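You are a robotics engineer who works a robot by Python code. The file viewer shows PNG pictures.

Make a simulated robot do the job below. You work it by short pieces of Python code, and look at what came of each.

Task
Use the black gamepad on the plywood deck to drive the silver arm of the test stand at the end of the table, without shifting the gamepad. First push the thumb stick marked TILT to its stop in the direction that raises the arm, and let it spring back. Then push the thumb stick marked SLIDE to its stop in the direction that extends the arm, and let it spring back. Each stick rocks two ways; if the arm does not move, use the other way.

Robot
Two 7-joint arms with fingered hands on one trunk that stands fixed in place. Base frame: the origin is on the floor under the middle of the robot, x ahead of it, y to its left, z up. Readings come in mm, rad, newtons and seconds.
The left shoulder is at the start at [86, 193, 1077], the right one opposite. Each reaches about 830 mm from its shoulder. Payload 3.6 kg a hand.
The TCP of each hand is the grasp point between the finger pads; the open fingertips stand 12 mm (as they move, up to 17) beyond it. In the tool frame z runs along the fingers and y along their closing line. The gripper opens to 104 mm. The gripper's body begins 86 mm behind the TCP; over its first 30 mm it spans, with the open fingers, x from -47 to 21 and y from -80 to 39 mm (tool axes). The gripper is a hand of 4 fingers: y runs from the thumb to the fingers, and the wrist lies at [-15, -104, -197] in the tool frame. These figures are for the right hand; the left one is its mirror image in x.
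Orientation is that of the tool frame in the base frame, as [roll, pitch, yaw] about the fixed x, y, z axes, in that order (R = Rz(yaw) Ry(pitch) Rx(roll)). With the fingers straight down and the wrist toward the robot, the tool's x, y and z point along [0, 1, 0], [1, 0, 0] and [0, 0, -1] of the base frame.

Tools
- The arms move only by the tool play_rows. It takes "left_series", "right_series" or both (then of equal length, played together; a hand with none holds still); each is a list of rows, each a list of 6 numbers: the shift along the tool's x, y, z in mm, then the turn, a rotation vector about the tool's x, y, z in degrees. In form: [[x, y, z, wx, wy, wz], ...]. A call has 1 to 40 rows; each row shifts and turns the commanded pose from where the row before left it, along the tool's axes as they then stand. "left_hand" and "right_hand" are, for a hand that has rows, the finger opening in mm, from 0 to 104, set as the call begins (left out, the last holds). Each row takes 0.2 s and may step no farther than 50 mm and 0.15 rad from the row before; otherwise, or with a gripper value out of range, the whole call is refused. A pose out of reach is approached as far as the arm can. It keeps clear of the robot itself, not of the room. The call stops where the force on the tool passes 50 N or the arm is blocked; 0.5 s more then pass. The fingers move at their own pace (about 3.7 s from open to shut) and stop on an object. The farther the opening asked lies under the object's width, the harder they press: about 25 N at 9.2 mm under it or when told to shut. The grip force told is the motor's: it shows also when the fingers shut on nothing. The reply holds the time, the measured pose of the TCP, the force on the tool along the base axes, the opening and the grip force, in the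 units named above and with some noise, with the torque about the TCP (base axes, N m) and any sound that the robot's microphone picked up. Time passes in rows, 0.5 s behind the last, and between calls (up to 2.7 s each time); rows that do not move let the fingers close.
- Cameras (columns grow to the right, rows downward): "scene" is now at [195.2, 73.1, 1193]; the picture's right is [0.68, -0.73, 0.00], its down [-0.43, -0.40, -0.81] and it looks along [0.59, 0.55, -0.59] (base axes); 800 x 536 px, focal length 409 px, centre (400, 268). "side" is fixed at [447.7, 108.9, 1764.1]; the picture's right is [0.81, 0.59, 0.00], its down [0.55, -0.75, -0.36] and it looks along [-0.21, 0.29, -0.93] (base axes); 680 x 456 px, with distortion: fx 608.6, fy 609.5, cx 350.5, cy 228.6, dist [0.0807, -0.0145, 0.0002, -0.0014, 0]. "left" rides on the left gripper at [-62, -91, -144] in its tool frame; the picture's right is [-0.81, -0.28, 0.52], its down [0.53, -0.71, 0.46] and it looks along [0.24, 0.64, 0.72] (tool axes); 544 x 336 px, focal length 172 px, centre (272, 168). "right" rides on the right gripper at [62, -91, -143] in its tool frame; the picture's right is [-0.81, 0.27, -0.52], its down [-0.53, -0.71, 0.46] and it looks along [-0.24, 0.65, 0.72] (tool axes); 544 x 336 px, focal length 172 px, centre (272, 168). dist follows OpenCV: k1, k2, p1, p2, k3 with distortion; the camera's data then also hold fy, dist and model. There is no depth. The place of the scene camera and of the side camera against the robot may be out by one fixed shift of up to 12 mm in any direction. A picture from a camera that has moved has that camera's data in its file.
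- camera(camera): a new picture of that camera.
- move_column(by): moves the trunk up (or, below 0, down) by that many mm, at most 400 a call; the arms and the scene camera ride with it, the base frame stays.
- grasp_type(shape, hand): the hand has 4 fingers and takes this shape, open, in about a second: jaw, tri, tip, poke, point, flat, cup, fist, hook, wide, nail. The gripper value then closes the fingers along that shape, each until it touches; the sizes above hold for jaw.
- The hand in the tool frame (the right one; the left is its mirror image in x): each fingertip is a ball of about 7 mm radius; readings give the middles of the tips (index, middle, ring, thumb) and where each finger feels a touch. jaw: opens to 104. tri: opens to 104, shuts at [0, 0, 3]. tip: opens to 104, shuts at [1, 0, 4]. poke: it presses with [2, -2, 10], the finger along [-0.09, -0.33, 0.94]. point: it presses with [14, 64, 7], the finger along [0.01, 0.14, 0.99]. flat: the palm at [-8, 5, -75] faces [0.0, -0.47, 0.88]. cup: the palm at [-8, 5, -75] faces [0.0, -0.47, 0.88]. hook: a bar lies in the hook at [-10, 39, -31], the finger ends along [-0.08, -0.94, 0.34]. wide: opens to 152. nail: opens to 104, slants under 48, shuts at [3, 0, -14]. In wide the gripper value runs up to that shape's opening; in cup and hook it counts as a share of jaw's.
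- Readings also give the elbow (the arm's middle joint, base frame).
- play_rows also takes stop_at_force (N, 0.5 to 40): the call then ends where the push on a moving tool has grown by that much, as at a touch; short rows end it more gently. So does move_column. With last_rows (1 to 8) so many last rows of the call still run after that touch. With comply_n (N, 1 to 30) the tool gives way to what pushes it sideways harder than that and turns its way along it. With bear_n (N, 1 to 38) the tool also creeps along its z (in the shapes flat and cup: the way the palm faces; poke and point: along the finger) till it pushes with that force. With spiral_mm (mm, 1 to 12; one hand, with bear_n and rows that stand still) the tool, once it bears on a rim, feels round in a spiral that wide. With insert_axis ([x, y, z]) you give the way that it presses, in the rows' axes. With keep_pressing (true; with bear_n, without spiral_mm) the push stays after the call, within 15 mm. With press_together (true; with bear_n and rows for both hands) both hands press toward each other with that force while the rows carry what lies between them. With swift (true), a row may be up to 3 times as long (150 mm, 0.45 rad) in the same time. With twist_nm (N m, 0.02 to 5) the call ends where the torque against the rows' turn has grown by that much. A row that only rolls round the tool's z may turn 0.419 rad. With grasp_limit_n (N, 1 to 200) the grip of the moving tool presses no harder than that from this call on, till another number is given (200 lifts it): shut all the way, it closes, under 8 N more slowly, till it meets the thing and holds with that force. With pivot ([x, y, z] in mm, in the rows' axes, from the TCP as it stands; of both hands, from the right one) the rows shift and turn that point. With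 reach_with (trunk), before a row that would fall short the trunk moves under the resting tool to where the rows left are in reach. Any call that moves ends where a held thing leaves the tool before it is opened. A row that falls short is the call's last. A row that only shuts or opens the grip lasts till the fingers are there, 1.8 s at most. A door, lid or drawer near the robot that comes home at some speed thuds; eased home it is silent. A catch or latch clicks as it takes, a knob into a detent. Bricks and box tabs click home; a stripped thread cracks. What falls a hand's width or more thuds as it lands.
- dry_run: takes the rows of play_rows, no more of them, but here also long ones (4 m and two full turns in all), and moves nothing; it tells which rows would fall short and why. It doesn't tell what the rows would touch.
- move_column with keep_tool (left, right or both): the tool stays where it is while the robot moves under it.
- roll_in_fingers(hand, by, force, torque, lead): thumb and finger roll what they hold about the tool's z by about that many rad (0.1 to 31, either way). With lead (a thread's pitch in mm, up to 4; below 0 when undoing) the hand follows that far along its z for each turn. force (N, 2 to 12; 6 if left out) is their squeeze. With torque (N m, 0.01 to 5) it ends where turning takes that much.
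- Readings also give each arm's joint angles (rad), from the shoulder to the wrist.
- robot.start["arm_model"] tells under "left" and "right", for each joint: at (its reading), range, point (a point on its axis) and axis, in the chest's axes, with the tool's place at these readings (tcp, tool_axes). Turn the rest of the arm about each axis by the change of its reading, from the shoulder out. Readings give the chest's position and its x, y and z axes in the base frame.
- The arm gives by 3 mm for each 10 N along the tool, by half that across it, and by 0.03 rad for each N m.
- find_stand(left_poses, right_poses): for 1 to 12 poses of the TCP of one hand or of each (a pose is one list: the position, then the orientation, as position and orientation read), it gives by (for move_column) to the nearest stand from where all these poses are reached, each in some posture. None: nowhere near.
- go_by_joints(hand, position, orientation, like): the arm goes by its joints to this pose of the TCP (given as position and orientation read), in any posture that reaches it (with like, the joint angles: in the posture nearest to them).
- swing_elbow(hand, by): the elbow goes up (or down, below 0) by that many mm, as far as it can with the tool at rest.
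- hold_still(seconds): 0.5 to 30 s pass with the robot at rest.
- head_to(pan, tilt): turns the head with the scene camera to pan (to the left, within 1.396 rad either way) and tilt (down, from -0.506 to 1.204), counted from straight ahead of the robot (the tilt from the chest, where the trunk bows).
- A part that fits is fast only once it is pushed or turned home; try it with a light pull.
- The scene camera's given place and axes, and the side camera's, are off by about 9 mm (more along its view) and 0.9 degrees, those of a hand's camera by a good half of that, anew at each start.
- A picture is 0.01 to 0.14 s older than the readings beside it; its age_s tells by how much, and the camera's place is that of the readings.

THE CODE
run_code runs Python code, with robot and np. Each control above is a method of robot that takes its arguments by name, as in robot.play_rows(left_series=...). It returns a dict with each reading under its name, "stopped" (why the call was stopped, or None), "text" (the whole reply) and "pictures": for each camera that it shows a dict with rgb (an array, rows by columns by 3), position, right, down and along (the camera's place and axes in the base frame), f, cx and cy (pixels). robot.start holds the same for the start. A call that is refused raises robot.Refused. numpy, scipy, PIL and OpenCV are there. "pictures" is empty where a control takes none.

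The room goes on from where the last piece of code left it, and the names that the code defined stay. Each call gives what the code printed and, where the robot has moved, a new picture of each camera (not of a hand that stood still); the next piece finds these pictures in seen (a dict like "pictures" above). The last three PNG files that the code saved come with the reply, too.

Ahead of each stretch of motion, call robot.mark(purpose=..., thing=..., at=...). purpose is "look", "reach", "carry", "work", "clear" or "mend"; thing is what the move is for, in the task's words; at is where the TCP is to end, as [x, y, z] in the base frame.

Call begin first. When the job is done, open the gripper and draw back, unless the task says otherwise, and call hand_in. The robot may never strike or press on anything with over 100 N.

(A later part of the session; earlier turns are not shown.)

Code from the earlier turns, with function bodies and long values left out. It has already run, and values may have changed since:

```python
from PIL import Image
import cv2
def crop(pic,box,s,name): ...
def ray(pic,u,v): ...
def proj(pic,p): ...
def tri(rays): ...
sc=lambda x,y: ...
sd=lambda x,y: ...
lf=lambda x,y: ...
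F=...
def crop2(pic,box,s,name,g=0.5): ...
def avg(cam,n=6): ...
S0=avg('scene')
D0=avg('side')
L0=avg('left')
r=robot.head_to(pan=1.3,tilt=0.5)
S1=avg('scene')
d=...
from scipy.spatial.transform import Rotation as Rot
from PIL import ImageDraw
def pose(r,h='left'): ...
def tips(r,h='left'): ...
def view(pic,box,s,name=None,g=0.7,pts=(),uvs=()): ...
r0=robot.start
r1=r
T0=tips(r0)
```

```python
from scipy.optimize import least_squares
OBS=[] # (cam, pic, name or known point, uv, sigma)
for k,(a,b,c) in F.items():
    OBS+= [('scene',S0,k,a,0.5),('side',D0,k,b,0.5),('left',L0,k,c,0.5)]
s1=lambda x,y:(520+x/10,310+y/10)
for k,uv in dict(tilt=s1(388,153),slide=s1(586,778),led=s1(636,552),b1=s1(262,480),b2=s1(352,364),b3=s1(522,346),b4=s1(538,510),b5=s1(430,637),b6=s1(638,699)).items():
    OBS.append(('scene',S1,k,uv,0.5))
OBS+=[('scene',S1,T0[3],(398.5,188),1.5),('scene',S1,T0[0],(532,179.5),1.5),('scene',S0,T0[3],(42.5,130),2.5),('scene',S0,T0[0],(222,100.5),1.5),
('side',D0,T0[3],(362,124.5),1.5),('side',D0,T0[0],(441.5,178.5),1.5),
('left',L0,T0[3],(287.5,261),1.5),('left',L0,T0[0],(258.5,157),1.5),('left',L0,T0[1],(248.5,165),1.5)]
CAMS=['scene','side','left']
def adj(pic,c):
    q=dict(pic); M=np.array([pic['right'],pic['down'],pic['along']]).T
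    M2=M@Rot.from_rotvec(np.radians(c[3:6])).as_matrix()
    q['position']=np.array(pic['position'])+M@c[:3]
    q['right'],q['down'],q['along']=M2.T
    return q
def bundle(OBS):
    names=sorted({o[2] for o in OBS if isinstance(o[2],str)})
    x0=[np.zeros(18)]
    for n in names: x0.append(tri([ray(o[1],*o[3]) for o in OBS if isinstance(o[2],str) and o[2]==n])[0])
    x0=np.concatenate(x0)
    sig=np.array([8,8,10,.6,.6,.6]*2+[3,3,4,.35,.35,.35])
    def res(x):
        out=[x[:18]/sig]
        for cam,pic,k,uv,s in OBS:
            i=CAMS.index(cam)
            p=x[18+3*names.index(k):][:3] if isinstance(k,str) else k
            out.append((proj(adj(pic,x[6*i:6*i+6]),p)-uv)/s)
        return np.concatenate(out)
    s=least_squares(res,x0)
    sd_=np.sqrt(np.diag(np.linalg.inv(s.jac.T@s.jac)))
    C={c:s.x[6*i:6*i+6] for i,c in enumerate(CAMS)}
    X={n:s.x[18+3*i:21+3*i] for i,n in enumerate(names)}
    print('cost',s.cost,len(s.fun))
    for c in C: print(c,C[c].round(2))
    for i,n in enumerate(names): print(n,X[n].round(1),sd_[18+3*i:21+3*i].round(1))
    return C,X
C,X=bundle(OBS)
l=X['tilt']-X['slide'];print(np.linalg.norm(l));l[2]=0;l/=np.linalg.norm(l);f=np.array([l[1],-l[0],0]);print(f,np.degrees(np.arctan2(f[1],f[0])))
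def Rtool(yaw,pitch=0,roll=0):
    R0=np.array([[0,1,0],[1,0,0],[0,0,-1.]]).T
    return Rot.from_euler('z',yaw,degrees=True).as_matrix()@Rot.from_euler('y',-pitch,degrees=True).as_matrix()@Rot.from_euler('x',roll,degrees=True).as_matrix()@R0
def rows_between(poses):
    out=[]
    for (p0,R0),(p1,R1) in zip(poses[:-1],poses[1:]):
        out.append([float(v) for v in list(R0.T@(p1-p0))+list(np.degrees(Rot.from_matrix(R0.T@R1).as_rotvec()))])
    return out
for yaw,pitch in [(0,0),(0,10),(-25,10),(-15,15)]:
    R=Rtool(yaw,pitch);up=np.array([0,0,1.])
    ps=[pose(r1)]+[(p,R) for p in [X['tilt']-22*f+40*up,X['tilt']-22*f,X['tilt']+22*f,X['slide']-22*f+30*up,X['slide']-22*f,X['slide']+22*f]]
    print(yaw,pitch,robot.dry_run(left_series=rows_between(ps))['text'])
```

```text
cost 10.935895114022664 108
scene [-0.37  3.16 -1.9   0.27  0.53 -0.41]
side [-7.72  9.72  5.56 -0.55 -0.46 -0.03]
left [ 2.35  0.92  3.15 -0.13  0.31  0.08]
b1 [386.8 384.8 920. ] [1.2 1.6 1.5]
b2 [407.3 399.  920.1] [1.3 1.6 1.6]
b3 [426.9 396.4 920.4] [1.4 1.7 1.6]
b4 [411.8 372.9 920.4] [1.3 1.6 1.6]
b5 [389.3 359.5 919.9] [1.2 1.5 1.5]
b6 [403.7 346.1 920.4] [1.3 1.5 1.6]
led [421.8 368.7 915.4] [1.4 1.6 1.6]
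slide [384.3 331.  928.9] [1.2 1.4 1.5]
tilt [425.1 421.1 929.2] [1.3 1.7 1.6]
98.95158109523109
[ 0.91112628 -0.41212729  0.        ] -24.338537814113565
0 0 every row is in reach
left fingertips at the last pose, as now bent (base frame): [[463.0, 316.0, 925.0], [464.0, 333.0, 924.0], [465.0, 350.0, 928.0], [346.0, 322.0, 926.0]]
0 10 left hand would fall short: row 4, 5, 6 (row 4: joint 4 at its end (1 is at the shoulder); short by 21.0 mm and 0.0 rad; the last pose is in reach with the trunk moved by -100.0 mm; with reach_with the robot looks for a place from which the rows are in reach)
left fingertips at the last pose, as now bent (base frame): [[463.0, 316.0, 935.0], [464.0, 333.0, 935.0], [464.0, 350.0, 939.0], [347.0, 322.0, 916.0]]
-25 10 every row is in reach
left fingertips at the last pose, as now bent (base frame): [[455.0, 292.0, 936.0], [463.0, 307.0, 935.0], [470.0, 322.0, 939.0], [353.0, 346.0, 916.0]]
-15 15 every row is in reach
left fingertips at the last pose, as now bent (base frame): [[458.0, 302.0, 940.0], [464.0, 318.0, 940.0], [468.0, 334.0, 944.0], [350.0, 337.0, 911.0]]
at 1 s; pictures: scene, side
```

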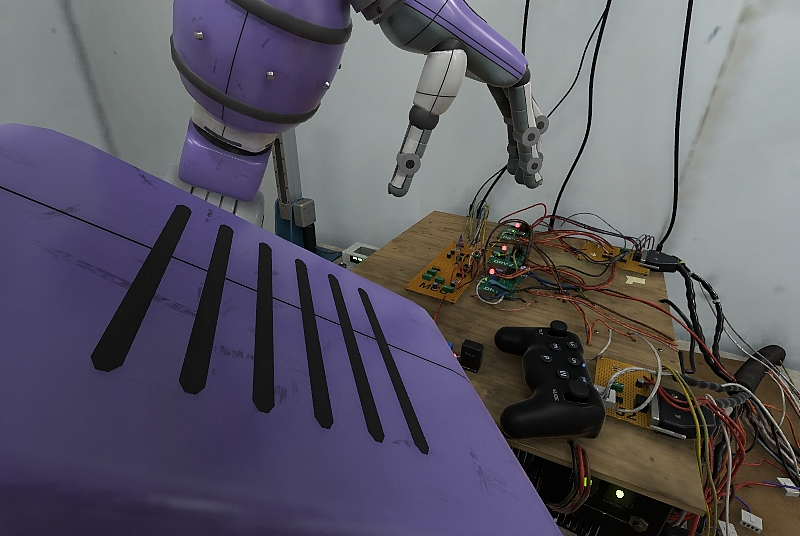

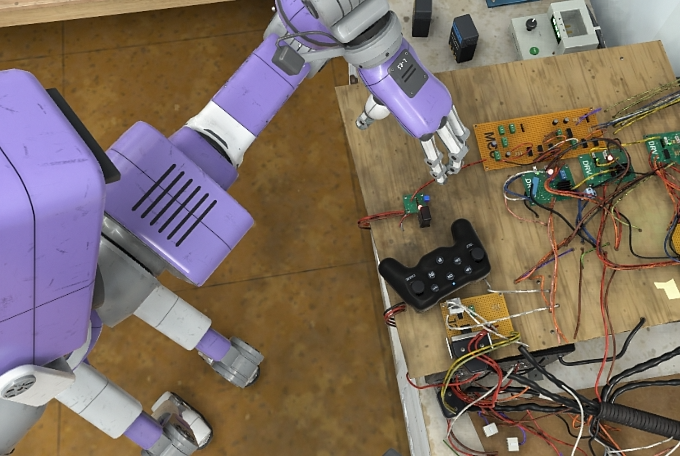

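```python
up=np.array([0,0,1.])
hover=X['tilt']-24*f+32*up
robot.mark(purpose="reach",thing="thumb stick marked TILT",at=[float(v) for v in hover.round()])
r=robot.grasp_type(shape='poke',hand='left')
print(r['text'])
```

```text
time_s: 3.0
left_position: [288.1, 409.0, 1110.7]
left_orientation: [-3.141, 0.0, 1.57]
left_force: [0.3, -0.1, -0.2]
left_moment: [0.03, 0.01, 0.02]
left_gripper_width: 0.0
left_grasp_force: 0.0
left_shape: poke
left_fingertips: [[-0.4, 6.3, 5.1], [8.9, -3.0, -41.8], [24.8, -7.3, -49.6], [-12.1, 1.3, -37.7]]
left_joint angles: [-0.026, 1.388, 1.756, 2.135, 1.798, -2.011, 0.424]
left_elbow: [64.6, 505.8, 1056.8]
right_position: [576.9, 39.6, 1124.3]
right_orientation: [3.139, -0.001, 1.57]
right_force: [0.8, 0.0, -0.4]
right_moment: [-0.02, -0.01, 0.0]
right_gripper_width: 103.7
right_grasp_force: 0.1
right_shape: jaw
right_fingertips: [[6.3, 57.8, 3.1], [-11.5, 59.1, 4.5], [-28.4, 58.2, 0.1], [-0.2, -58.8, 1.8]]
right_joint angles: [2.616, 0.192, -1.407, 1.346, -1.785, 1.651, -2.012]
right_elbow: [364.9, -222.2, 1218.9]
trunk travel left (down, up): [-307.0, 230.0]
chest position: [68.1, -1.3, 1088.3]
chest axes: [[0.8298, 0.0, -0.558], [0.0, 1.0, 0.0], [0.558, 0.0, 0.8298]]
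head pan, tilt: [1.302, 0.499]
at 3 s; pictures: scene, left, side
```

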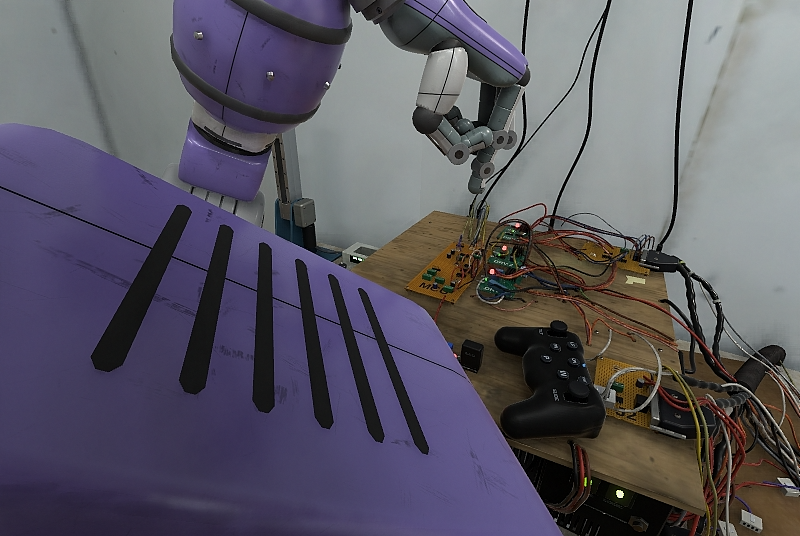

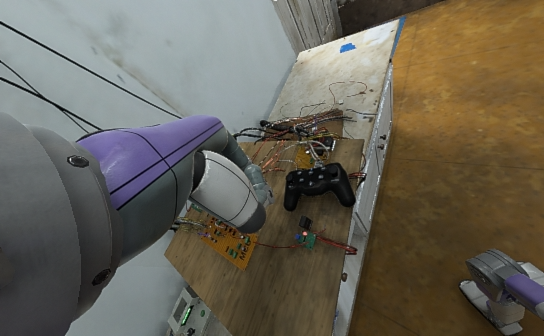

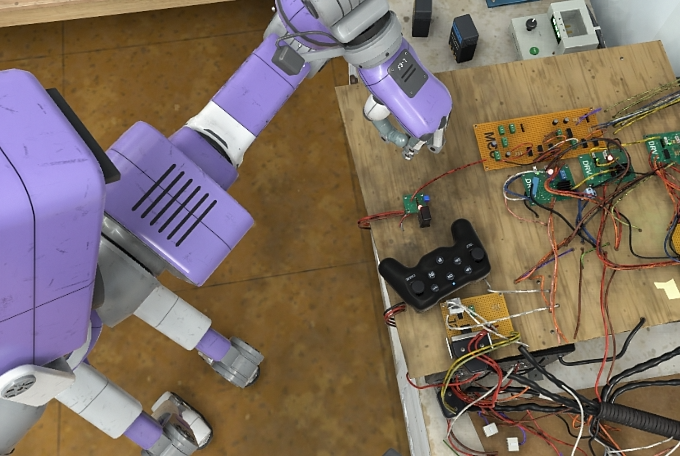

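```python
r=robot.camera(camera='scene'); print(r['left_fingertips'])
Sa=avg('scene');Da=avg('side');La=avg('left');ra=r
TIP=np.array(r['left_fingertips'][0])
RW=Rtool(-24.3,10)
CMD=pose(r)
def smooth(p0,R0,p1,R1,n,via=None):
    out=[];w=Rot.from_matrix(R0.T@R1).as_rotvec()
    for i in range(n+1):
        t=i/n;s=0.5-0.5*np.cos(np.pi*t);s=0.7*s+0.3*t
        p=p0+(p1-p0)*s if via is None else (1-s)**2*p0+2*s*(1-s)*via+s*s*p1
        out.append((p,R0@Rot.from_rotvec(w*s).as_matrix()))
    return out
tip_goal=X['tilt']-25*f+26*up
goal=tip_goal-RW@TIP
ps=smooth(*CMD,goal,RW,11,via=(CMD[0]+goal)/2+np.array([25,5,20]))
rows=rows_between(ps)
d=robot.dry_run(left_series=rows);print(d['text'])
if 'every row is in reach' in d['text']:
    robot.mark(purpose="reach",thing="thumb stick marked TILT",at=[float(v) for v in goal.round()])
    r=robot.play_rows(left_series=rows);CMD=ps[-1]
    print(r['text']);print(goal,tips(r)[0],tip_goal)
    r2=robot.camera(camera='scene')
    S2=avg('scene');D2=avg('side');L2=avg('left')
    pts=[tips(r2)[0],X['tilt'],X['slide']]
    view(adj(S2,C['scene']),(490,260,620,410),7,'a.png',pts=pts,g=0.55)
    view(adj(L2,C['left']),(220,130,400,280),6,'b.png',pts=pts,g=0.55)
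    view(adj(D2,C['side']),(390,190,520,320),8,'c.png',pts=pts,g=0.55)
```

```text
Traceback (most recent call last):
  File "code8", line 2, in <module>
    r=robot.camera(camera='scene'); print(r['left_fingertips'])
                                          ~^^^^^^^^^^^^^^^^^^^
KeyError: 'left_fingertips'
at 3 s; pictures: none, as the robot has not moved
```

```python
print(r.keys(), r['text'])
Sa=avg('scene');Da=avg('side');La=avg('left')
TIP=np.array([-0.4,6.3,5.1])
RW=Rtool(-24.3,10)
CMD=pose(r1); Ta=CMD[0]+CMD[1]@TIP
def smooth(p0,R0,p1,R1,n,via=None):
    out=[];w=Rot.from_matrix(R0.T@R1).as_rotvec()
    for i in range(n+1):
        t=i/n;s=0.5-0.5*np.cos(np.pi*t);s=0.7*s+0.3*t
        p=p0+(p1-p0)*s if via is None else (1-s)**2*p0+2*s*(1-s)*via+s*s*p1
        out.append((p,R0@Rot.from_rotvec(w*s).as_matrix()))
    return out
tip_goal=X['tilt']-25*f+26*up
goal=tip_goal-RW@TIP
ps=smooth(*CMD,goal,RW,11,via=(CMD[0]+goal)/2+np.array([25,5,20]))
rows=rows_between(ps)
d=robot.dry_run(left_series=rows);print(d['text'])
if 'every row is in reach' in d['text']:
    robot.mark(purpose="reach",thing="thumb stick marked TILT",at=[float(v) for v in goal.round()])
    r2=r=robot.play_rows(left_series=rows);CMD=ps[-1]
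    print(r['text']);print(goal,tips(r)[0],tip_goal)
    S2=avg('scene');D2=avg('side');L2=avg('left')
    pts=[tips(r2)[0],X['tilt'],X['slide']]
    view(adj(S2,C['scene']),(490,260,620,410),7,'a.png',pts=pts,g=0.55)
    view(adj(L2,C['left']),(220,130,400,280),6,'b.png',pts=pts,g=0.55)
    view(adj(D2,C['side']),(390,190,520,320),8,'c.png',pts=pts,g=0.55)
```

```text
dict_keys(['stopped', 'text', 'taken', 'pictures']) taken
every row is in reach
left fingertips at the last pose, as now bent (base frame): [[403.0, 431.0, 955.0], [391.0, 447.0, 999.0], [393.0, 464.0, 1006.0], [387.0, 428.0, 996.0]]
time_s: 5.7
left_position: [395.2, 434.9, 957.5]
left_orientation: [2.969, 0.001, 1.148]
left_force: [0.4, 0.7, -0.9]
left_moment: [0.01, 0.0, 0.0]
left_gripper_width: 0.0
left_grasp_force: 0.0
left_shape: poke
left_fingertips: [[-2.5, 1.0, 2.8], [9.2, -4.3, -46.9], [25.8, -7.4, -54.5], [-5.6, -2.2, -41.4]]
left_joint angles: [-0.159, 1.157, 1.23, 2.011, 1.742, -1.311, -0.333]
left_elbow: [24.1, 488.2, 996.1]
right_position: [576.9, 39.6, 1124.3]
right_orientation: [3.139, -0.001, 1.57]
right_force: [0.1, -0.4, 0.2]
right_moment: [-0.02, -0.02, -0.01]
right_gripper_width: 103.7
right_grasp_force: 0.0
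right_shape: jaw
right_fingertips: [[6.3, 57.8, 3.1], [-11.5, 59.1, 4.5], [-28.4, 58.2, 0.1], [-0.2, -58.8, 1.8]]
right_joint angles: [2.616, 0.192, -1.407, 1.344, -1.784, 1.651, -2.012]
right_elbow: [362.8, -224.6, 1218.1]
left joints allow a turn about the tool's z of: [2.793, -1.92]
trunk travel left (down, up): [-307.0, 230.0]
chest position: [68.2, -1.3, 1088.0]
chest axes: [[0.8297, 0.0, -0.5582], [0.0, 1.0, 0.0], [0.5582, 0.0, 0.8297]]
head pan, tilt: [1.302, 0.499]
[396.05336263 434.71937173 959.08306228] [395.51007638 432.01625908 954.91583844] [402.35051001 431.43721701 955.15452626]
at 6 s; pictures: scene, left, side, a.png, b.png, c.png
```

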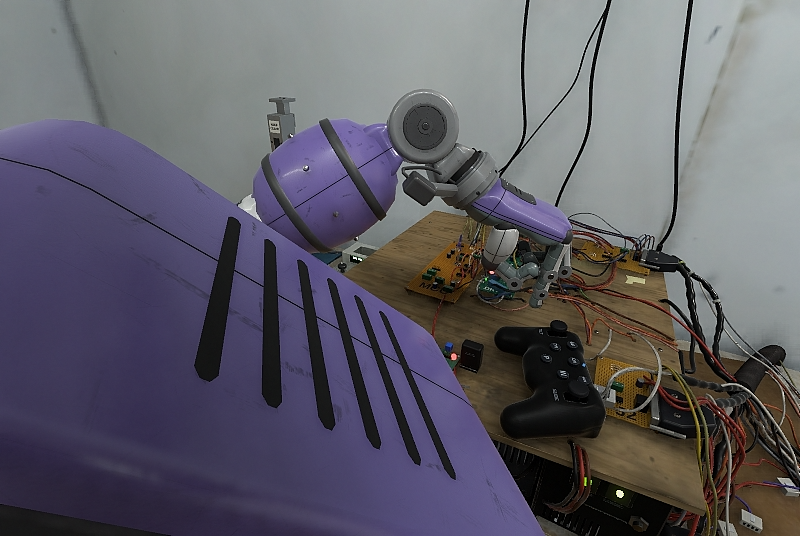

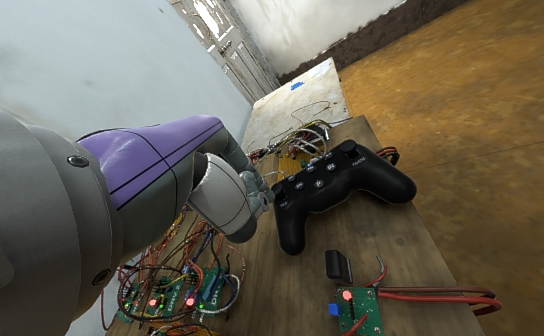

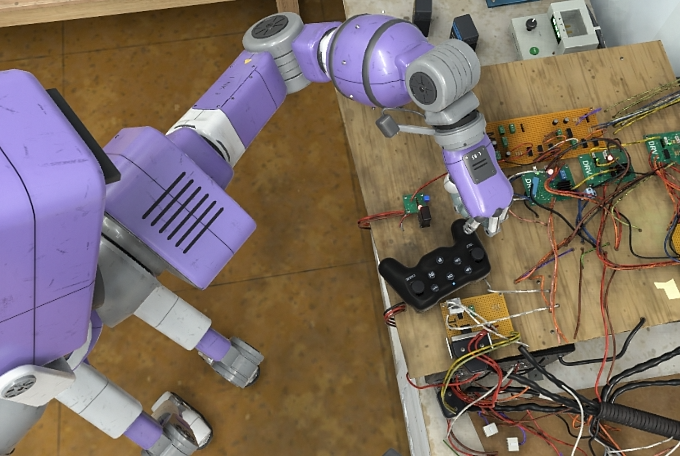

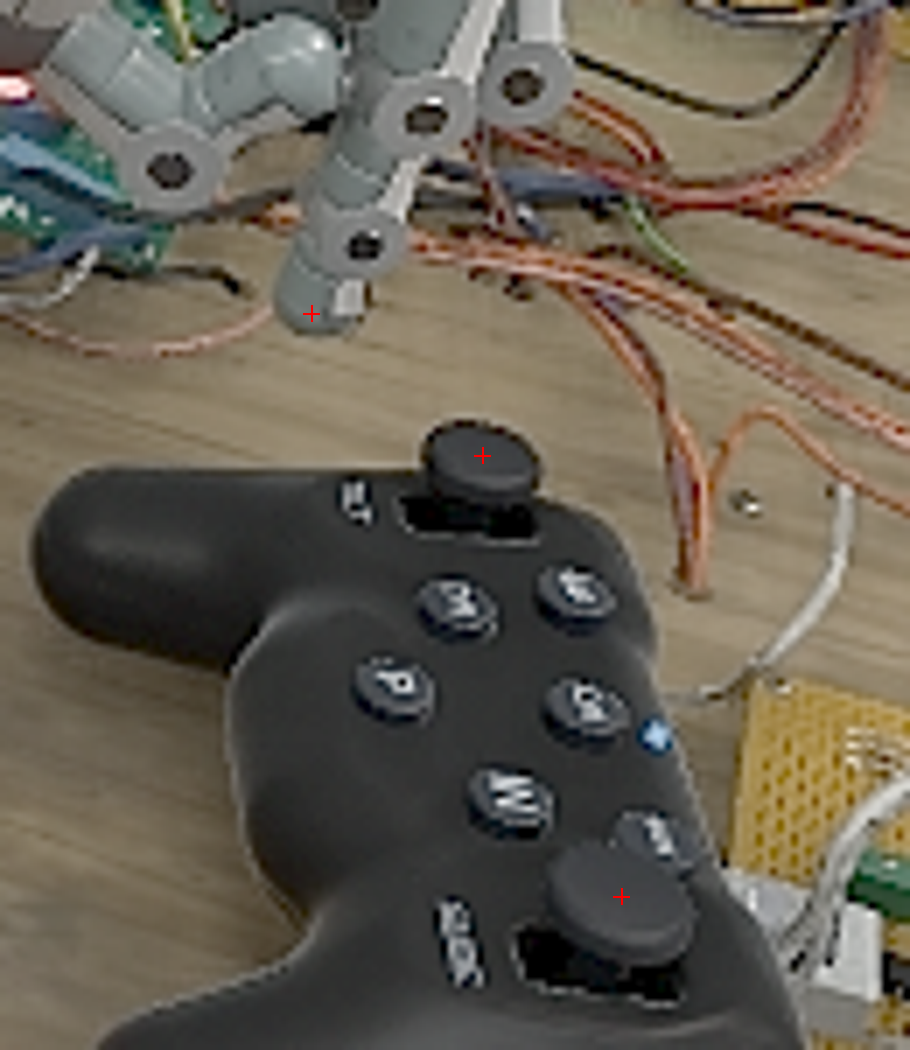

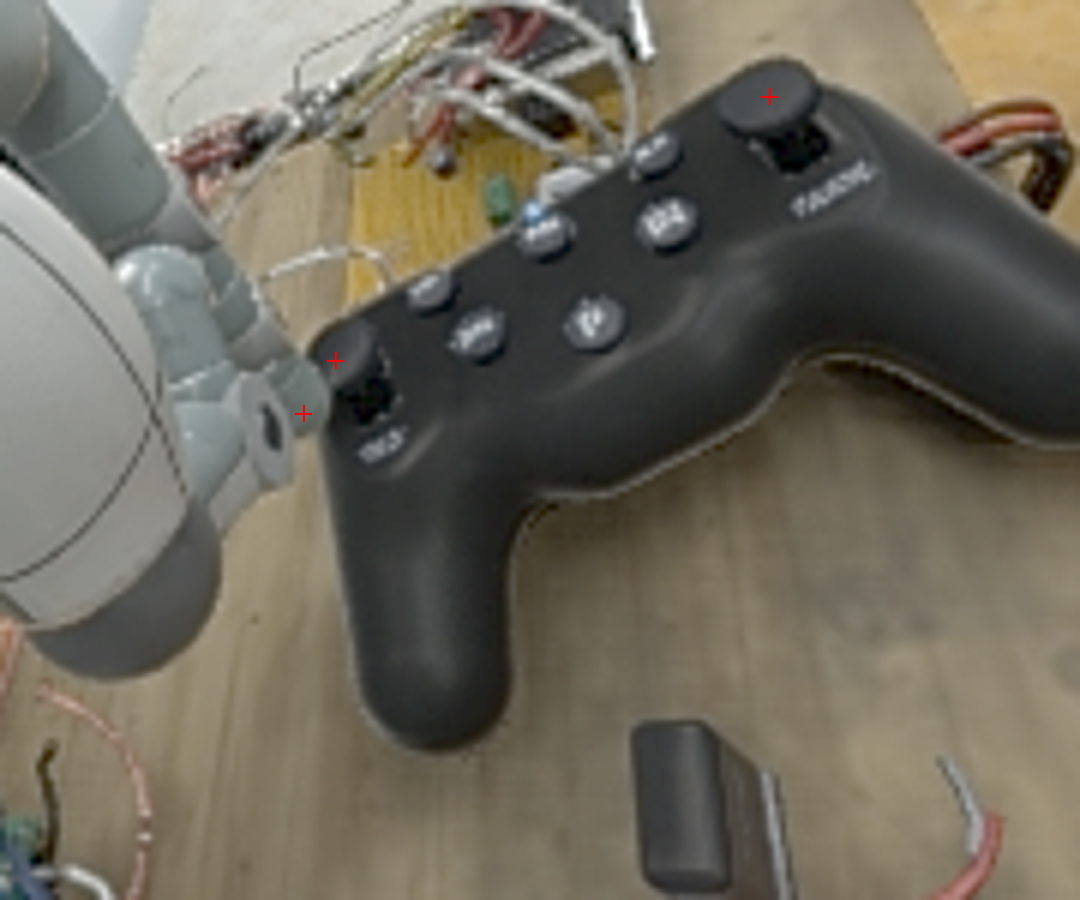

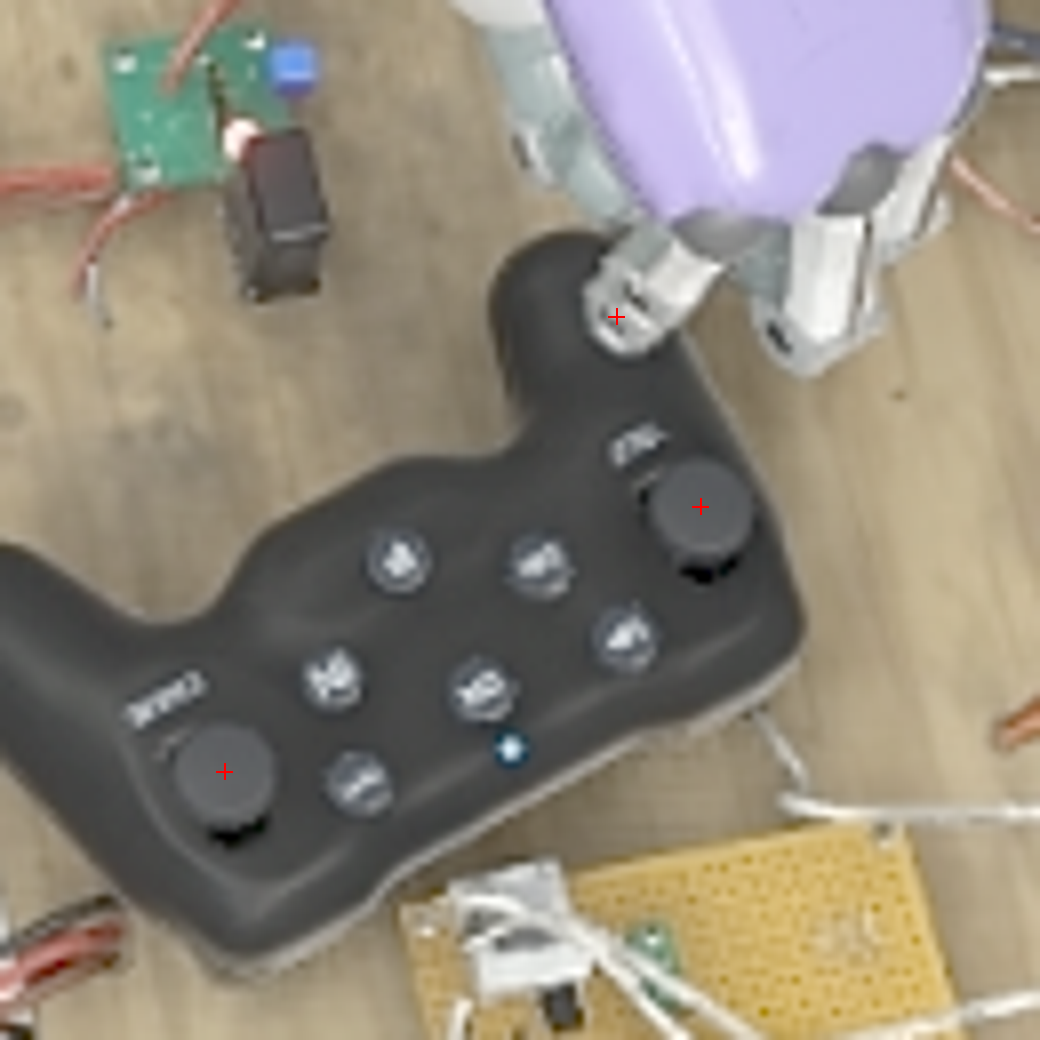

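```python
l2=lambda x,y:(220+x/6,130+y/6)
OBS2=list(OBS)
for k,uv in dict(tilt=l2(340,355),slide=l2(768,93),led=l2(534,214),b1=l2(593,320),b2=l2(476,332),b3=l2(428,290),b4=l2(543,232),b5=l2(666,219),b6=l2(654,154)).items():
    OBS2.append(('left',L2,k,uv,0.6))
C,X=bundle(OBS2)
T2=tips(r2)[0]
def ball(pic,p,rad):
    d=p-pic['position'];d/=np.linalg.norm(d);a=np.cross(d,up);a/=np.linalg.norm(a);b=np.cross(d,a)
    return [p+rad*(np.cos(t)*a+np.sin(t)*b) for t in np.linspace(0,2*np.pi,40)]
def circ(p,rad,n=up):
    a=np.cross(n,l);a/=np.linalg.norm(a);b=np.cross(n,a)
    return [p+rad*(np.cos(t)*a+np.sin(t)*b) for t in np.linspace(0,2*np.pi,40)]
def viewc(pic,cam,center,half,s,curves=(),g=0.5):
    q=adj(pic,C[cam]);u,v=proj(q,center).round().astype(int)
    box=(u-half,v-half,u+half,v+half)
    im=view(q,box,s,g=g);d=ImageDraw.Draw(im)
    for c in curves:
        d.line([tuple((proj(q,p)-box[:2])*s) for p in c],fill=(255,0,0),width=1)
    return im
def hcat(ims,name):
    W=sum(i.width for i in ims);H=max(i.height for i in ims);o=Image.new('RGB',(W,H));x=0
    for i in ims:o.paste(i,(x,0));x+=i.width
    o.save(name)
hcat([viewc(p,c,T2,20,12,[ball(adj(p,C[c]),T2,7)]) for p,c in ((S2,'scene'),(L2,'left'),(D2,'side'))],'a.png')
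hcat([viewc(p,c,X['slide']-5*up,20,12,[circ(X['slide'],9)]) for p,c in ((S2,'scene'),(L2,'left'),(D2,'side'))],'b.png')
view(S2,(240,60,340,170),9,'c.png',g=0.8)
print(L2['position'],pose(r2)[0]+pose(r2)[1]@[-62,-91,-144], L0['position'],pose(r0)[0]+pose(r0)[1]@[-62,-91,-144])
```

```text
cost 14.564016884340752 126
scene [-1.02  3.34 -2.22  0.31  0.66 -0.4 ]
side [-6.74  9.02  5.4  -0.62 -0.57  0.06]
left [2.46 1.26 1.3  0.04 0.35 0.08]
b1 [386.4 383.3 921.4] [0.9 0.9 1. ]
b2 [406.9 397.7 921.3] [0.9 0.9 1. ]
b3 [426.7 395.4 921. ] [1.  0.9 1. ]
b4 [411.5 371.8 921.3] [0.9 0.9 1. ]
b5 [389.  358.2 921.2] [0.9 0.9 1. ]
b6 [403.5 345.3 920.9] [0.9 0.9 1. ]
led [421.4 367.5 916.4] [1.  0.9 1. ]
slide [383.9 329.9 929.8] [0.8 0.9 1. ]
tilt [424.7 419.7 930.1] [1.  0.9 1.1]
[ 265.9  425.1 1083.7] [ 265.50587133  425.40528448 1083.79443126] [ 196.2  346.1 1252. ] [ 197.23601466  347.07241742 1254.65390618]
at 6 s; pictures: a.png, b.png, c.png
```

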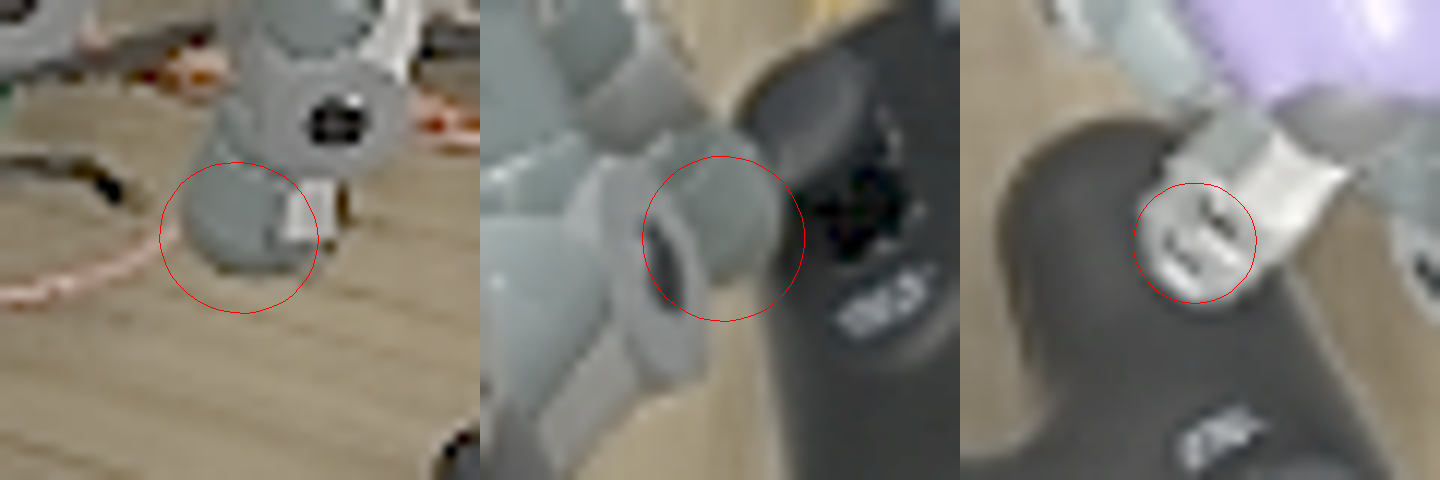

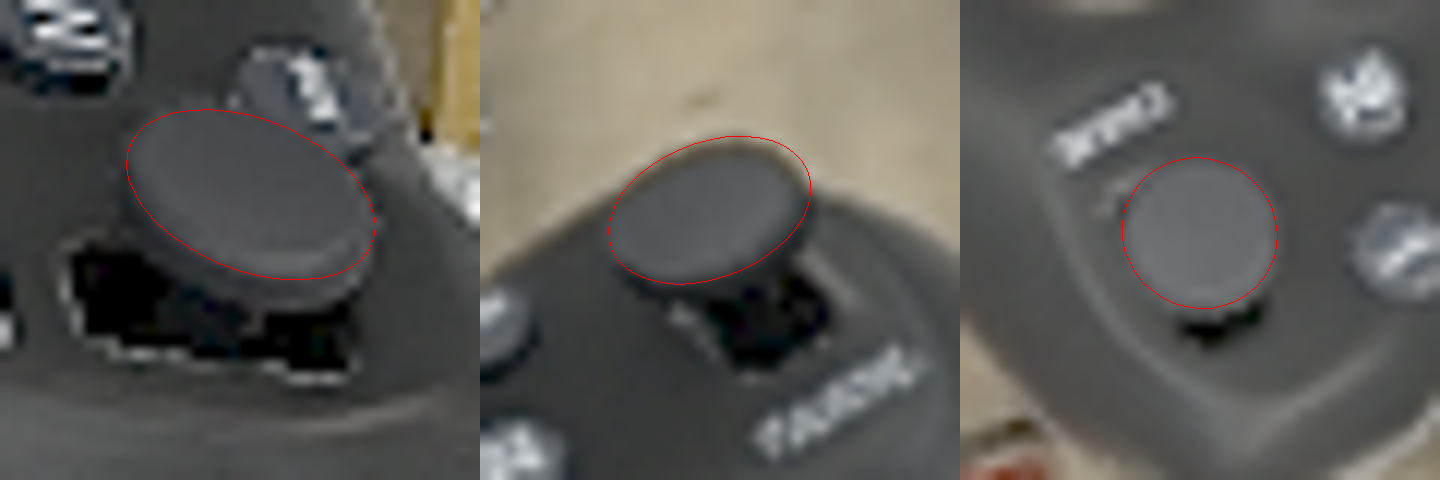

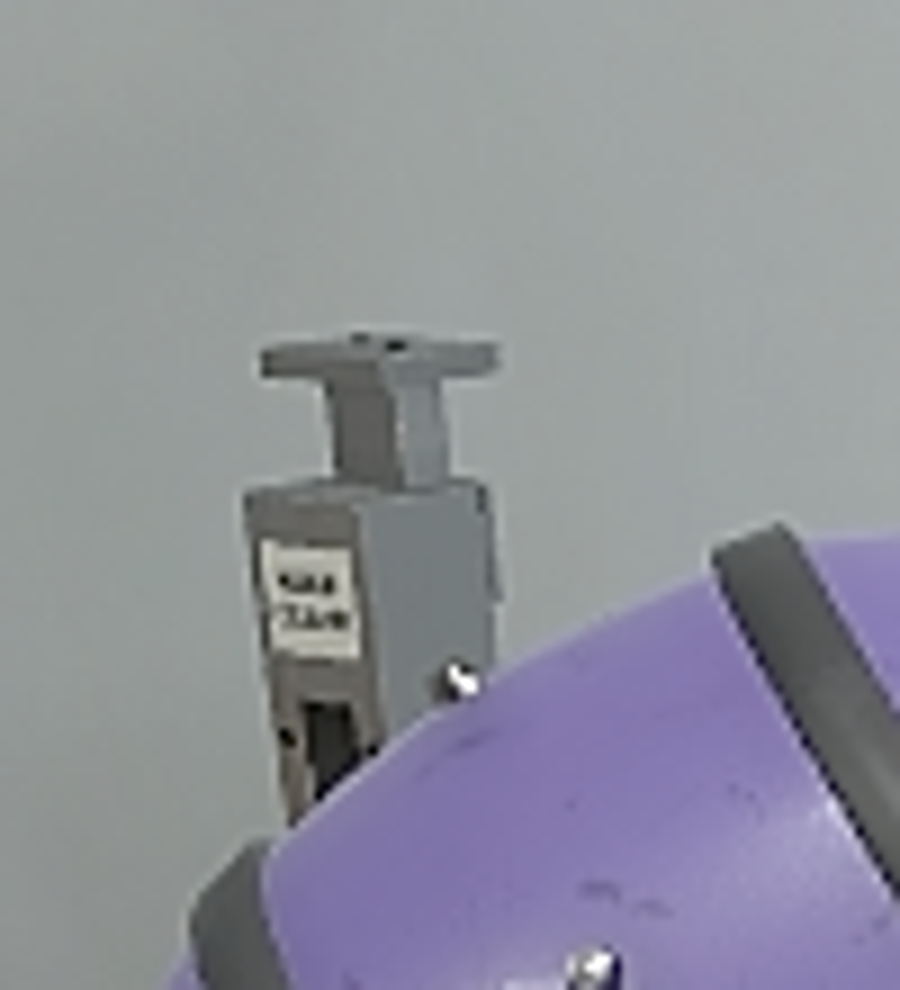

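```python
A=lambda p,c:adj(p,C[c])
lab,e=tri([ray(A(L2,'left'),*l2(381,446)),ray(A(S1,'scene'),*s1(208,222)),ray(A(D0,'side'),395+74.5,230+15.5)]);print('label',lab,e)
lab2,e=tri([ray(A(L2,'left'),*l2(832,190)),ray(A(S1,'scene'),*s1(357,848)),ray(A(D0,'side'),395+15.7,230+47.4)]);print('label',lab2,e)
l=X['tilt']-X['slide'];l[2]=0;l/=np.linalg.norm(l);f=np.array([l[1],-l[0],0])
B=np.array([f,l,up])
def rel(r,k): return (B@(tips(r)[0]-X[k])).round(2)
def path_rows(r,k,pts):
    R=pose(r)[1];cur=B@(tips(r)[0]-X[k]);rows=[]
    for p in pts:
        p=np.array(p,float);rows.append([float(v) for v in R.T@(B.T@(p-cur))]+[0,0,0]);cur=p
    return rows
def tcp_at(r,k,p): return [float(v) for v in (X[k]+B.T@np.array(p,float)-(tips(r)[0]-pose(r)[0])).round()]
def rep(r,k): print('t',r['time_s'],'stopped',r['stopped'],'tip',rel(r,k),'F',(B@r['left_force']).round(2),r['left_fingertips'][0],[ln for ln in r['text'].split('\n') if 'touch' in ln or 'sound' in ln or 'hear' in ln])
print(rel(r,'tilt'))
assert lab[2]<919.5
ZP=-2.7
robot.mark(purpose="reach",thing="thumb stick marked TILT",at=tcp_at(r,'tilt',(-20,0,ZP)))
r=robot.play_rows(left_series=path_rows(r,'tilt',[(-29,-0.6,20),(-26.5,-0.3,15.5),(-24.5,0,11),(-23,0,6.5),(-22,0,2),(-21,0,-1.2),(-20,0,ZP)]),stop_at_force=3)
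rep(r,'tilt');r3=r
S3=avg('scene');D3=avg('side');L3=avg('left')
def trio(S,L,D,r,k,name,curves=True):
    t=tips(r)[0]
    hcat([viewc(p,c,X[k]-3*up,24,10,[ball(A(p,c),t,7),circ(X[k],9)] if curves else []) for p,c in ((S,'scene'),(L,'left'),(D,'side'))],name)
trio(S3,L3,D3,r,'tilt','a.png')
```

```text
label [409.05658714 427.62795738 918.18823816] [0.5, 0.4, 0.2]
label [367.6160657  338.18399537 917.95306345] [0.4, 0.2, 0.3]
[-31.67  -0.83  24.78]
t 7.5 stopped None tip [-19.36   0.58  -1.32] F [ 0.89 -0.03  0.5 ] [-2.5, 1.0, 2.8] []
at 7 s; pictures: scene, left, side, a.png
```

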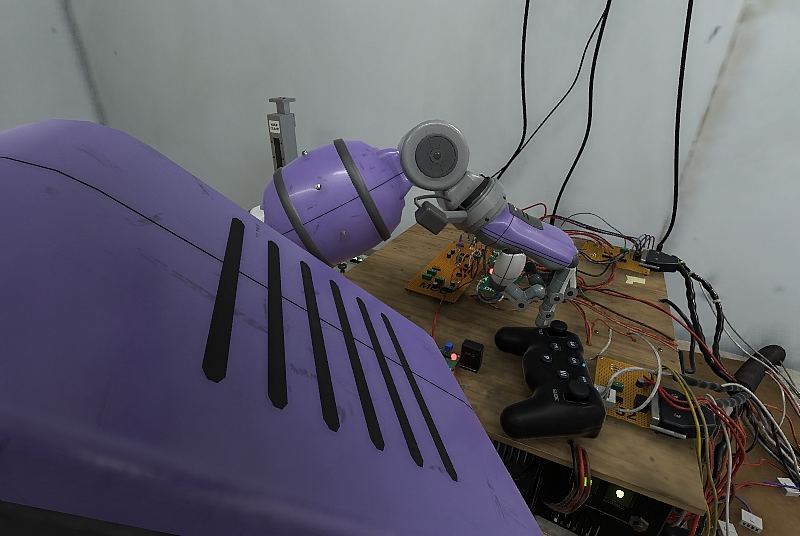

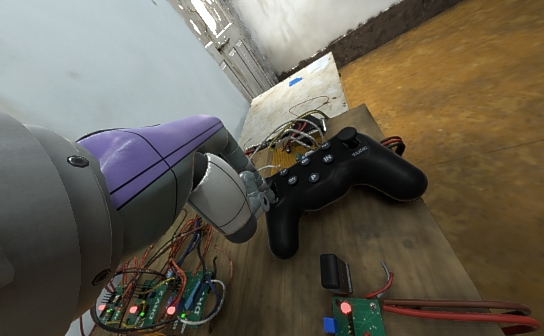

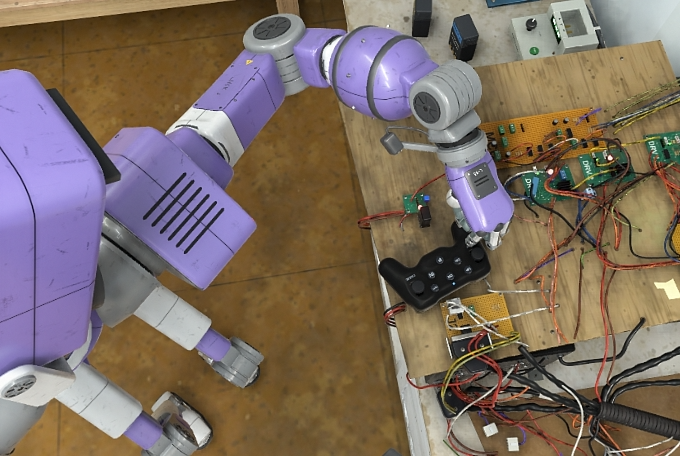

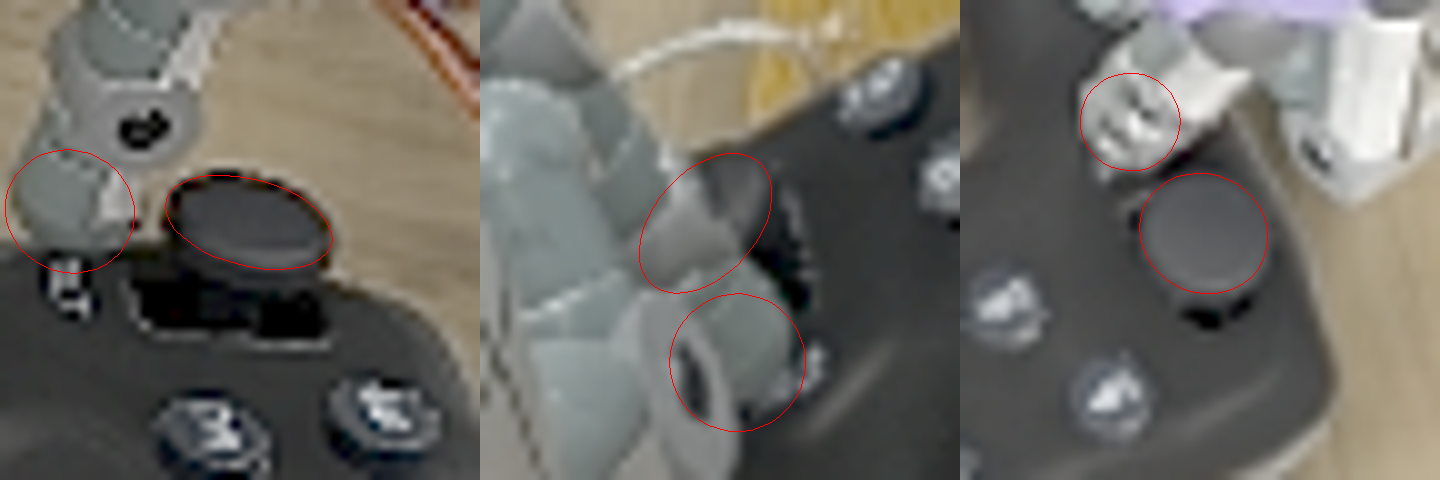

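```python
def gray(p): return cv2.GaussianBlur(((p['rgb'].astype(np.float32)/255)**0.6).mean(2).astype(np.float32),(0,0),0.7)
def track(p0,p1,box,m=12):
    a,b=gray(p0),gray(p1);x0,y0,x1,y1=box;k=8
    t=cv2.resize(a[y0:y1,x0:x1],None,fx=k,fy=k,interpolation=cv2.INTER_CUBIC)
    s=cv2.resize(b[y0-m:y1+m,x0-m:x1+m],None,fx=k,fy=k,interpolation=cv2.INTER_CUBIC)
    c=cv2.matchTemplate(s,t,cv2.TM_CCOEFF_NORMED);_,v,_,loc=cv2.minMaxLoc(c)
    return (loc[0]/k-m,loc[1]/k-m,round(v,2))
def status(S,D):
    print('pad side: near tilt',track(D0,D,(450,255,472,276),5),'slide end',track(D0,D,(376,255,398,280),5),'ref',track(D0,D,(465,295,510,330),3))
    print('pad scene: buttons',track(S3,S,(546,340,580,352),5),'grip',track(S3,S,(497,405,535,440),5),'ref',track(S3,S,(600,360,660,410),4))
    print('stand arm top',track(S3,S,(264,92,300,140),30))
def capdisp(S,k):
    pass
robot.mark(purpose="work",thing="thumb stick marked TILT",at=tcp_at(r,'tilt',(-9,0,-3)))
r=robot.play_rows(left_series=path_rows(r,'tilt',[(-17.5,0.2,-2.4),(-15.5,0,-3),(-13.5,0,-3),(-11.8,0,-3),(-10.3,0,-3),(-9.3,0,-3)])+[[0]*6]*3,stop_at_force=2.5)
rep(r,'tilt');r4=r;print(r['text'])
S4=avg('scene');D4=avg('side');L4=avg('left')
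status(S4,D4)
trio(S4,L4,D4,r,'tilt','a.png')
```

```text
t 9.8 stopped None tip [-12.72  -0.81  -3.99] F [0.42 0.52 0.1 ] [-2.8, -2.3, 2.5] []
time_s: 9.8
left_position: [415.6, 426.0, 929.0]
left_orientation: [2.969, 0.001, 1.148]
left_force: [0.6, 0.3, 0.1]
left_mean force: [-0.36, 0.13, 0.04]
left_moment: [0.01, -0.01, 0.01]
left_gripper_width: 0.0
left_grasp_force: 0.1
left_shape: poke
left_fingertips: [[-2.8, -2.3, 2.5], [9.2, -4.3, -46.9], [25.8, -7.4, -54.5], [-6.1, -4.4, -40.2]]
left_joint angles: [-0.168, 1.176, 1.114, 2.009, 1.698, -1.192, -0.335]
left_elbow: [29.3, 492.2, 993.4]
right_position: [576.9, 39.6, 1124.3]
right_orientation: [3.139, -0.001, 1.57]
right_force: [0.5, -0.6, 0.4]
right_mean force: [-0.08, -0.03, -0.13]
right_moment: [0.03, -0.01, 0.0]
right_gripper_width: 103.7
right_grasp_force: 0.0
right_shape: jaw
right_fingertips: [[6.3, 57.8, 3.1], [-11.5, 59.1, 4.5], [-28.4, 58.2, 0.1], [-0.2, -58.8, 1.8]]
right_joint angles: [2.616, 0.192, -1.407, 1.344, -1.784, 1.651, -2.012]
right_elbow: [362.8, -224.6, 1218.1]
left joints allow a turn about the tool's z of: [2.967, -2.967]
trunk travel left (down, up): [-307.0, 230.0]
chest position: [68.2, -1.3, 1088.0]
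chest axes: [[0.8297, 0.0, -0.5582], [0.0, 1.0, 0.0], [0.5582, 0.0, 0.8297]]
head pan, tilt: [1.302, 0.499]
pad side: near tilt (0.75, 1.25, 0.98) slide end (0.375, -1.125, 0.97) ref (0.0, 0.0, 1.0)
pad scene: buttons (2.0, 0.125, 0.95) grip (-0.875, -1.625, 0.99) ref (0.0, 0.0, 1.0)
stand arm top (-1.875, 0.5, 0.98)
at 10 s; pictures: scene, left, side, a.png
```

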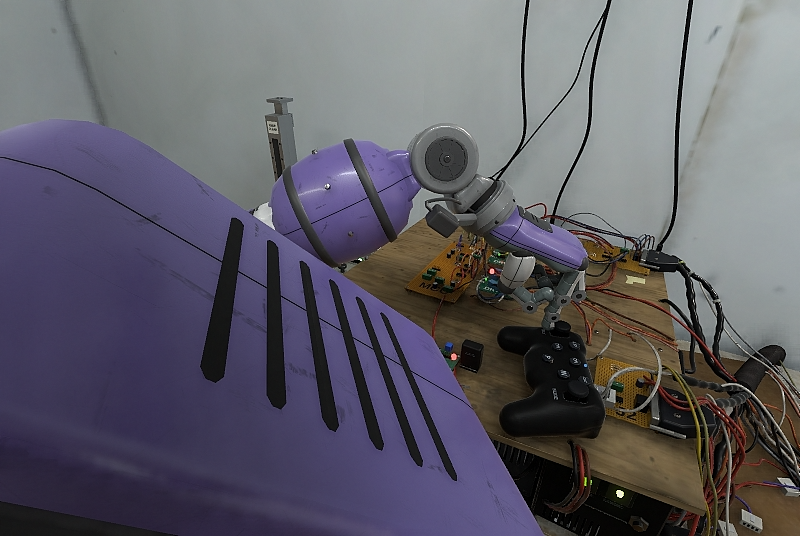

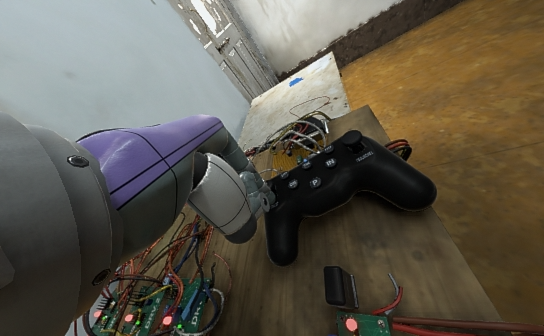

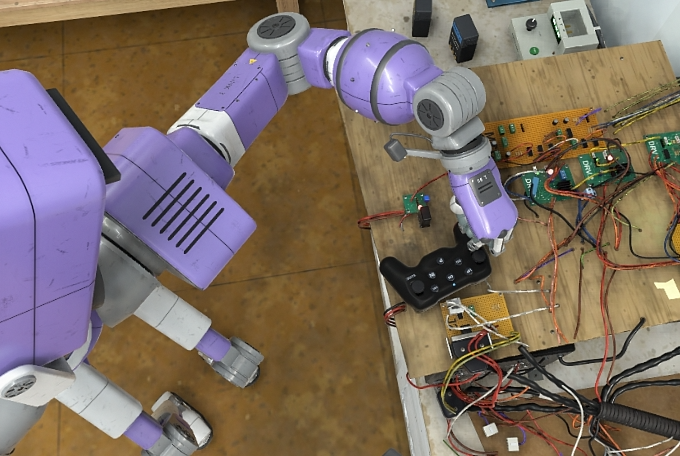

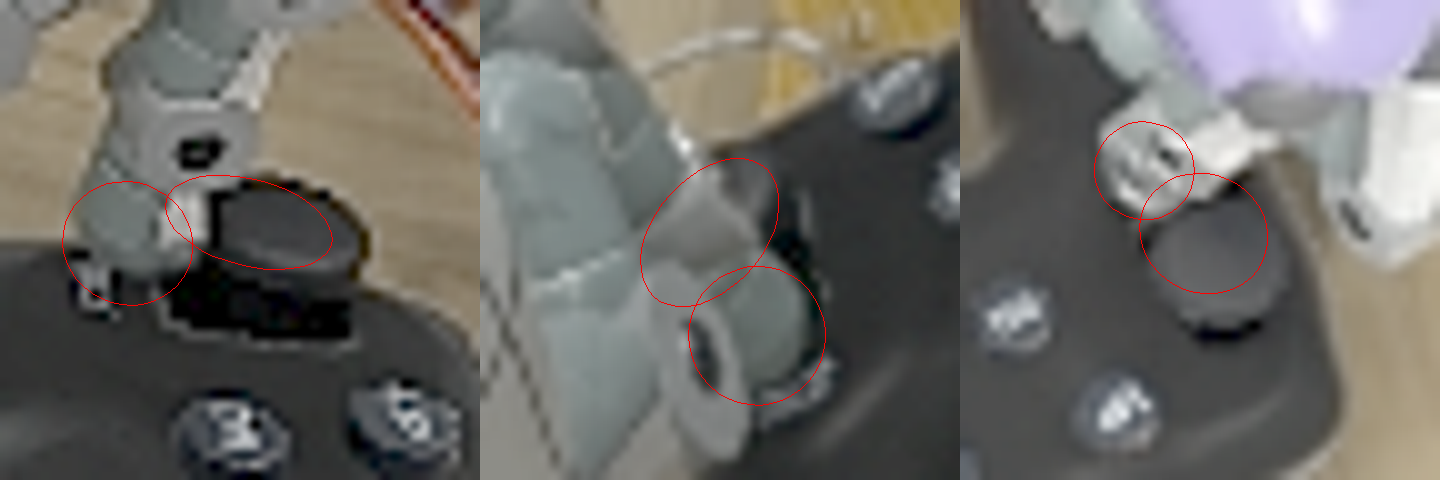

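```python
S5=avg('scene',10);D5=avg('side',10);L5=avg('left',10)
status(S5,D5)
def onplane(pic,cam,uv,z):
    o,d=ray(A(pic,cam),*uv);return o+d*(z-o[2])/d[2]
X['labS']=lab2
def padpose(S,D,keys=('b1','b2','b3','b4','b5','b6','led','labS'),verbose=True):
    out=[]
    for p0,p1,cam in ((S3,S,'scene'),(D0,D,'side')):
        a=[];b=[]
        for k in keys:
            uv=proj(A(p0,cam),X[k]);u,v=uv.round().astype(int);h=5
            dx,dy,q=track(p0,p1,(u-h,v-h,u+h,v+h),7)
            if q>0.85:
                a.append(X[k][:2]);b.append(onplane(p1,cam,uv+[dx,dy],X[k][2])[:2])
        if len(a)<3: print(cam,'too few');continue
        a=np.array(a);b=np.array(b);ca,cb=a.mean(0),b.mean(0)
        H=(a-ca).T@(b-cb);th=np.arctan2(H[0,1]-H[1,0],H[0,0]+H[1,1]);Rm=np.array([[np.cos(th),-np.sin(th)],[np.sin(th),np.cos(th)]])
        mv=lambda p:(B[:2,:2]@(Rm@(p[:2]-ca)+cb-p[:2])).round(2)
        if verbose: print(cam,len(a),'turn',round(np.degrees(th),2),'tilt',mv(X['tilt']),'slide',mv(X['slide']),'b1',mv(X['b1']),'res',np.abs((a-ca)@Rm.T+cb-b).max().round(2))
        out.append((th,ca,cb,Rm))
    return out
pp=padpose(S5,D5)
hcat([view(p,(525,300,585,360),12,g=0.45) for p in (S3,S5)],'a.png')
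hcat([view(p,(250,85,320,185),9,g=0.8) for p in (S3,S5)],'b.png')
hcat([view(p,(245,160,315,230),10,g=0.45) for p in (L3,L5)],'c.png')
for uv in [(282.3,99),(281,115),(283.5,135),(290,200)]:
    o,d=ray(A(S1,'scene'),*uv); print(uv,[(o+d*(y-o[1])/d[1]).round() for y in (950,1000,1050,1100)])
```

```text
pad side: near tilt (0.75, 1.25, 0.97) slide end (0.375, -1.125, 0.97) ref (0.0, 0.0, 1.0)
pad scene: buttons (2.0, 0.125, 0.95) grip (-0.875, -1.625, 0.99) ref (0.0, 0.0, 1.0)
stand arm top (-1.875, 0.5, 0.98)
scene 8 turn -1.97 tilt [3.11 0.11] slide [-0.27  0.17] b1 [1.44 0.82] res 0.37
side 8 turn -1.85 tilt [2.94 0.04] slide [-0.23  0.09] b1 [1.37 0.71] res 0.17
(282.3, 99) [array([ 158.,  950., 1120.]), array([ 159., 1000., 1115.]), array([ 159., 1050., 1110.]), array([ 160., 1100., 1105.])]
(281, 115) [array([ 152.,  950., 1092.]), array([ 152., 1000., 1086.]), array([ 153., 1050., 1079.]), array([ 153., 1100., 1072.])]
(283.5, 135) [array([ 152.,  950., 1056.]), array([ 153., 1000., 1047.]), array([ 153., 1050., 1038.]), array([ 154., 1100., 1029.])]
(290, 200) [array([150., 950., 926.]), array([ 150., 1000.,  909.]), array([ 150., 1050.,  892.]), array([ 151., 1100.,  876.])]
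at 10 s; pictures: a.png, b.png, c.png
```

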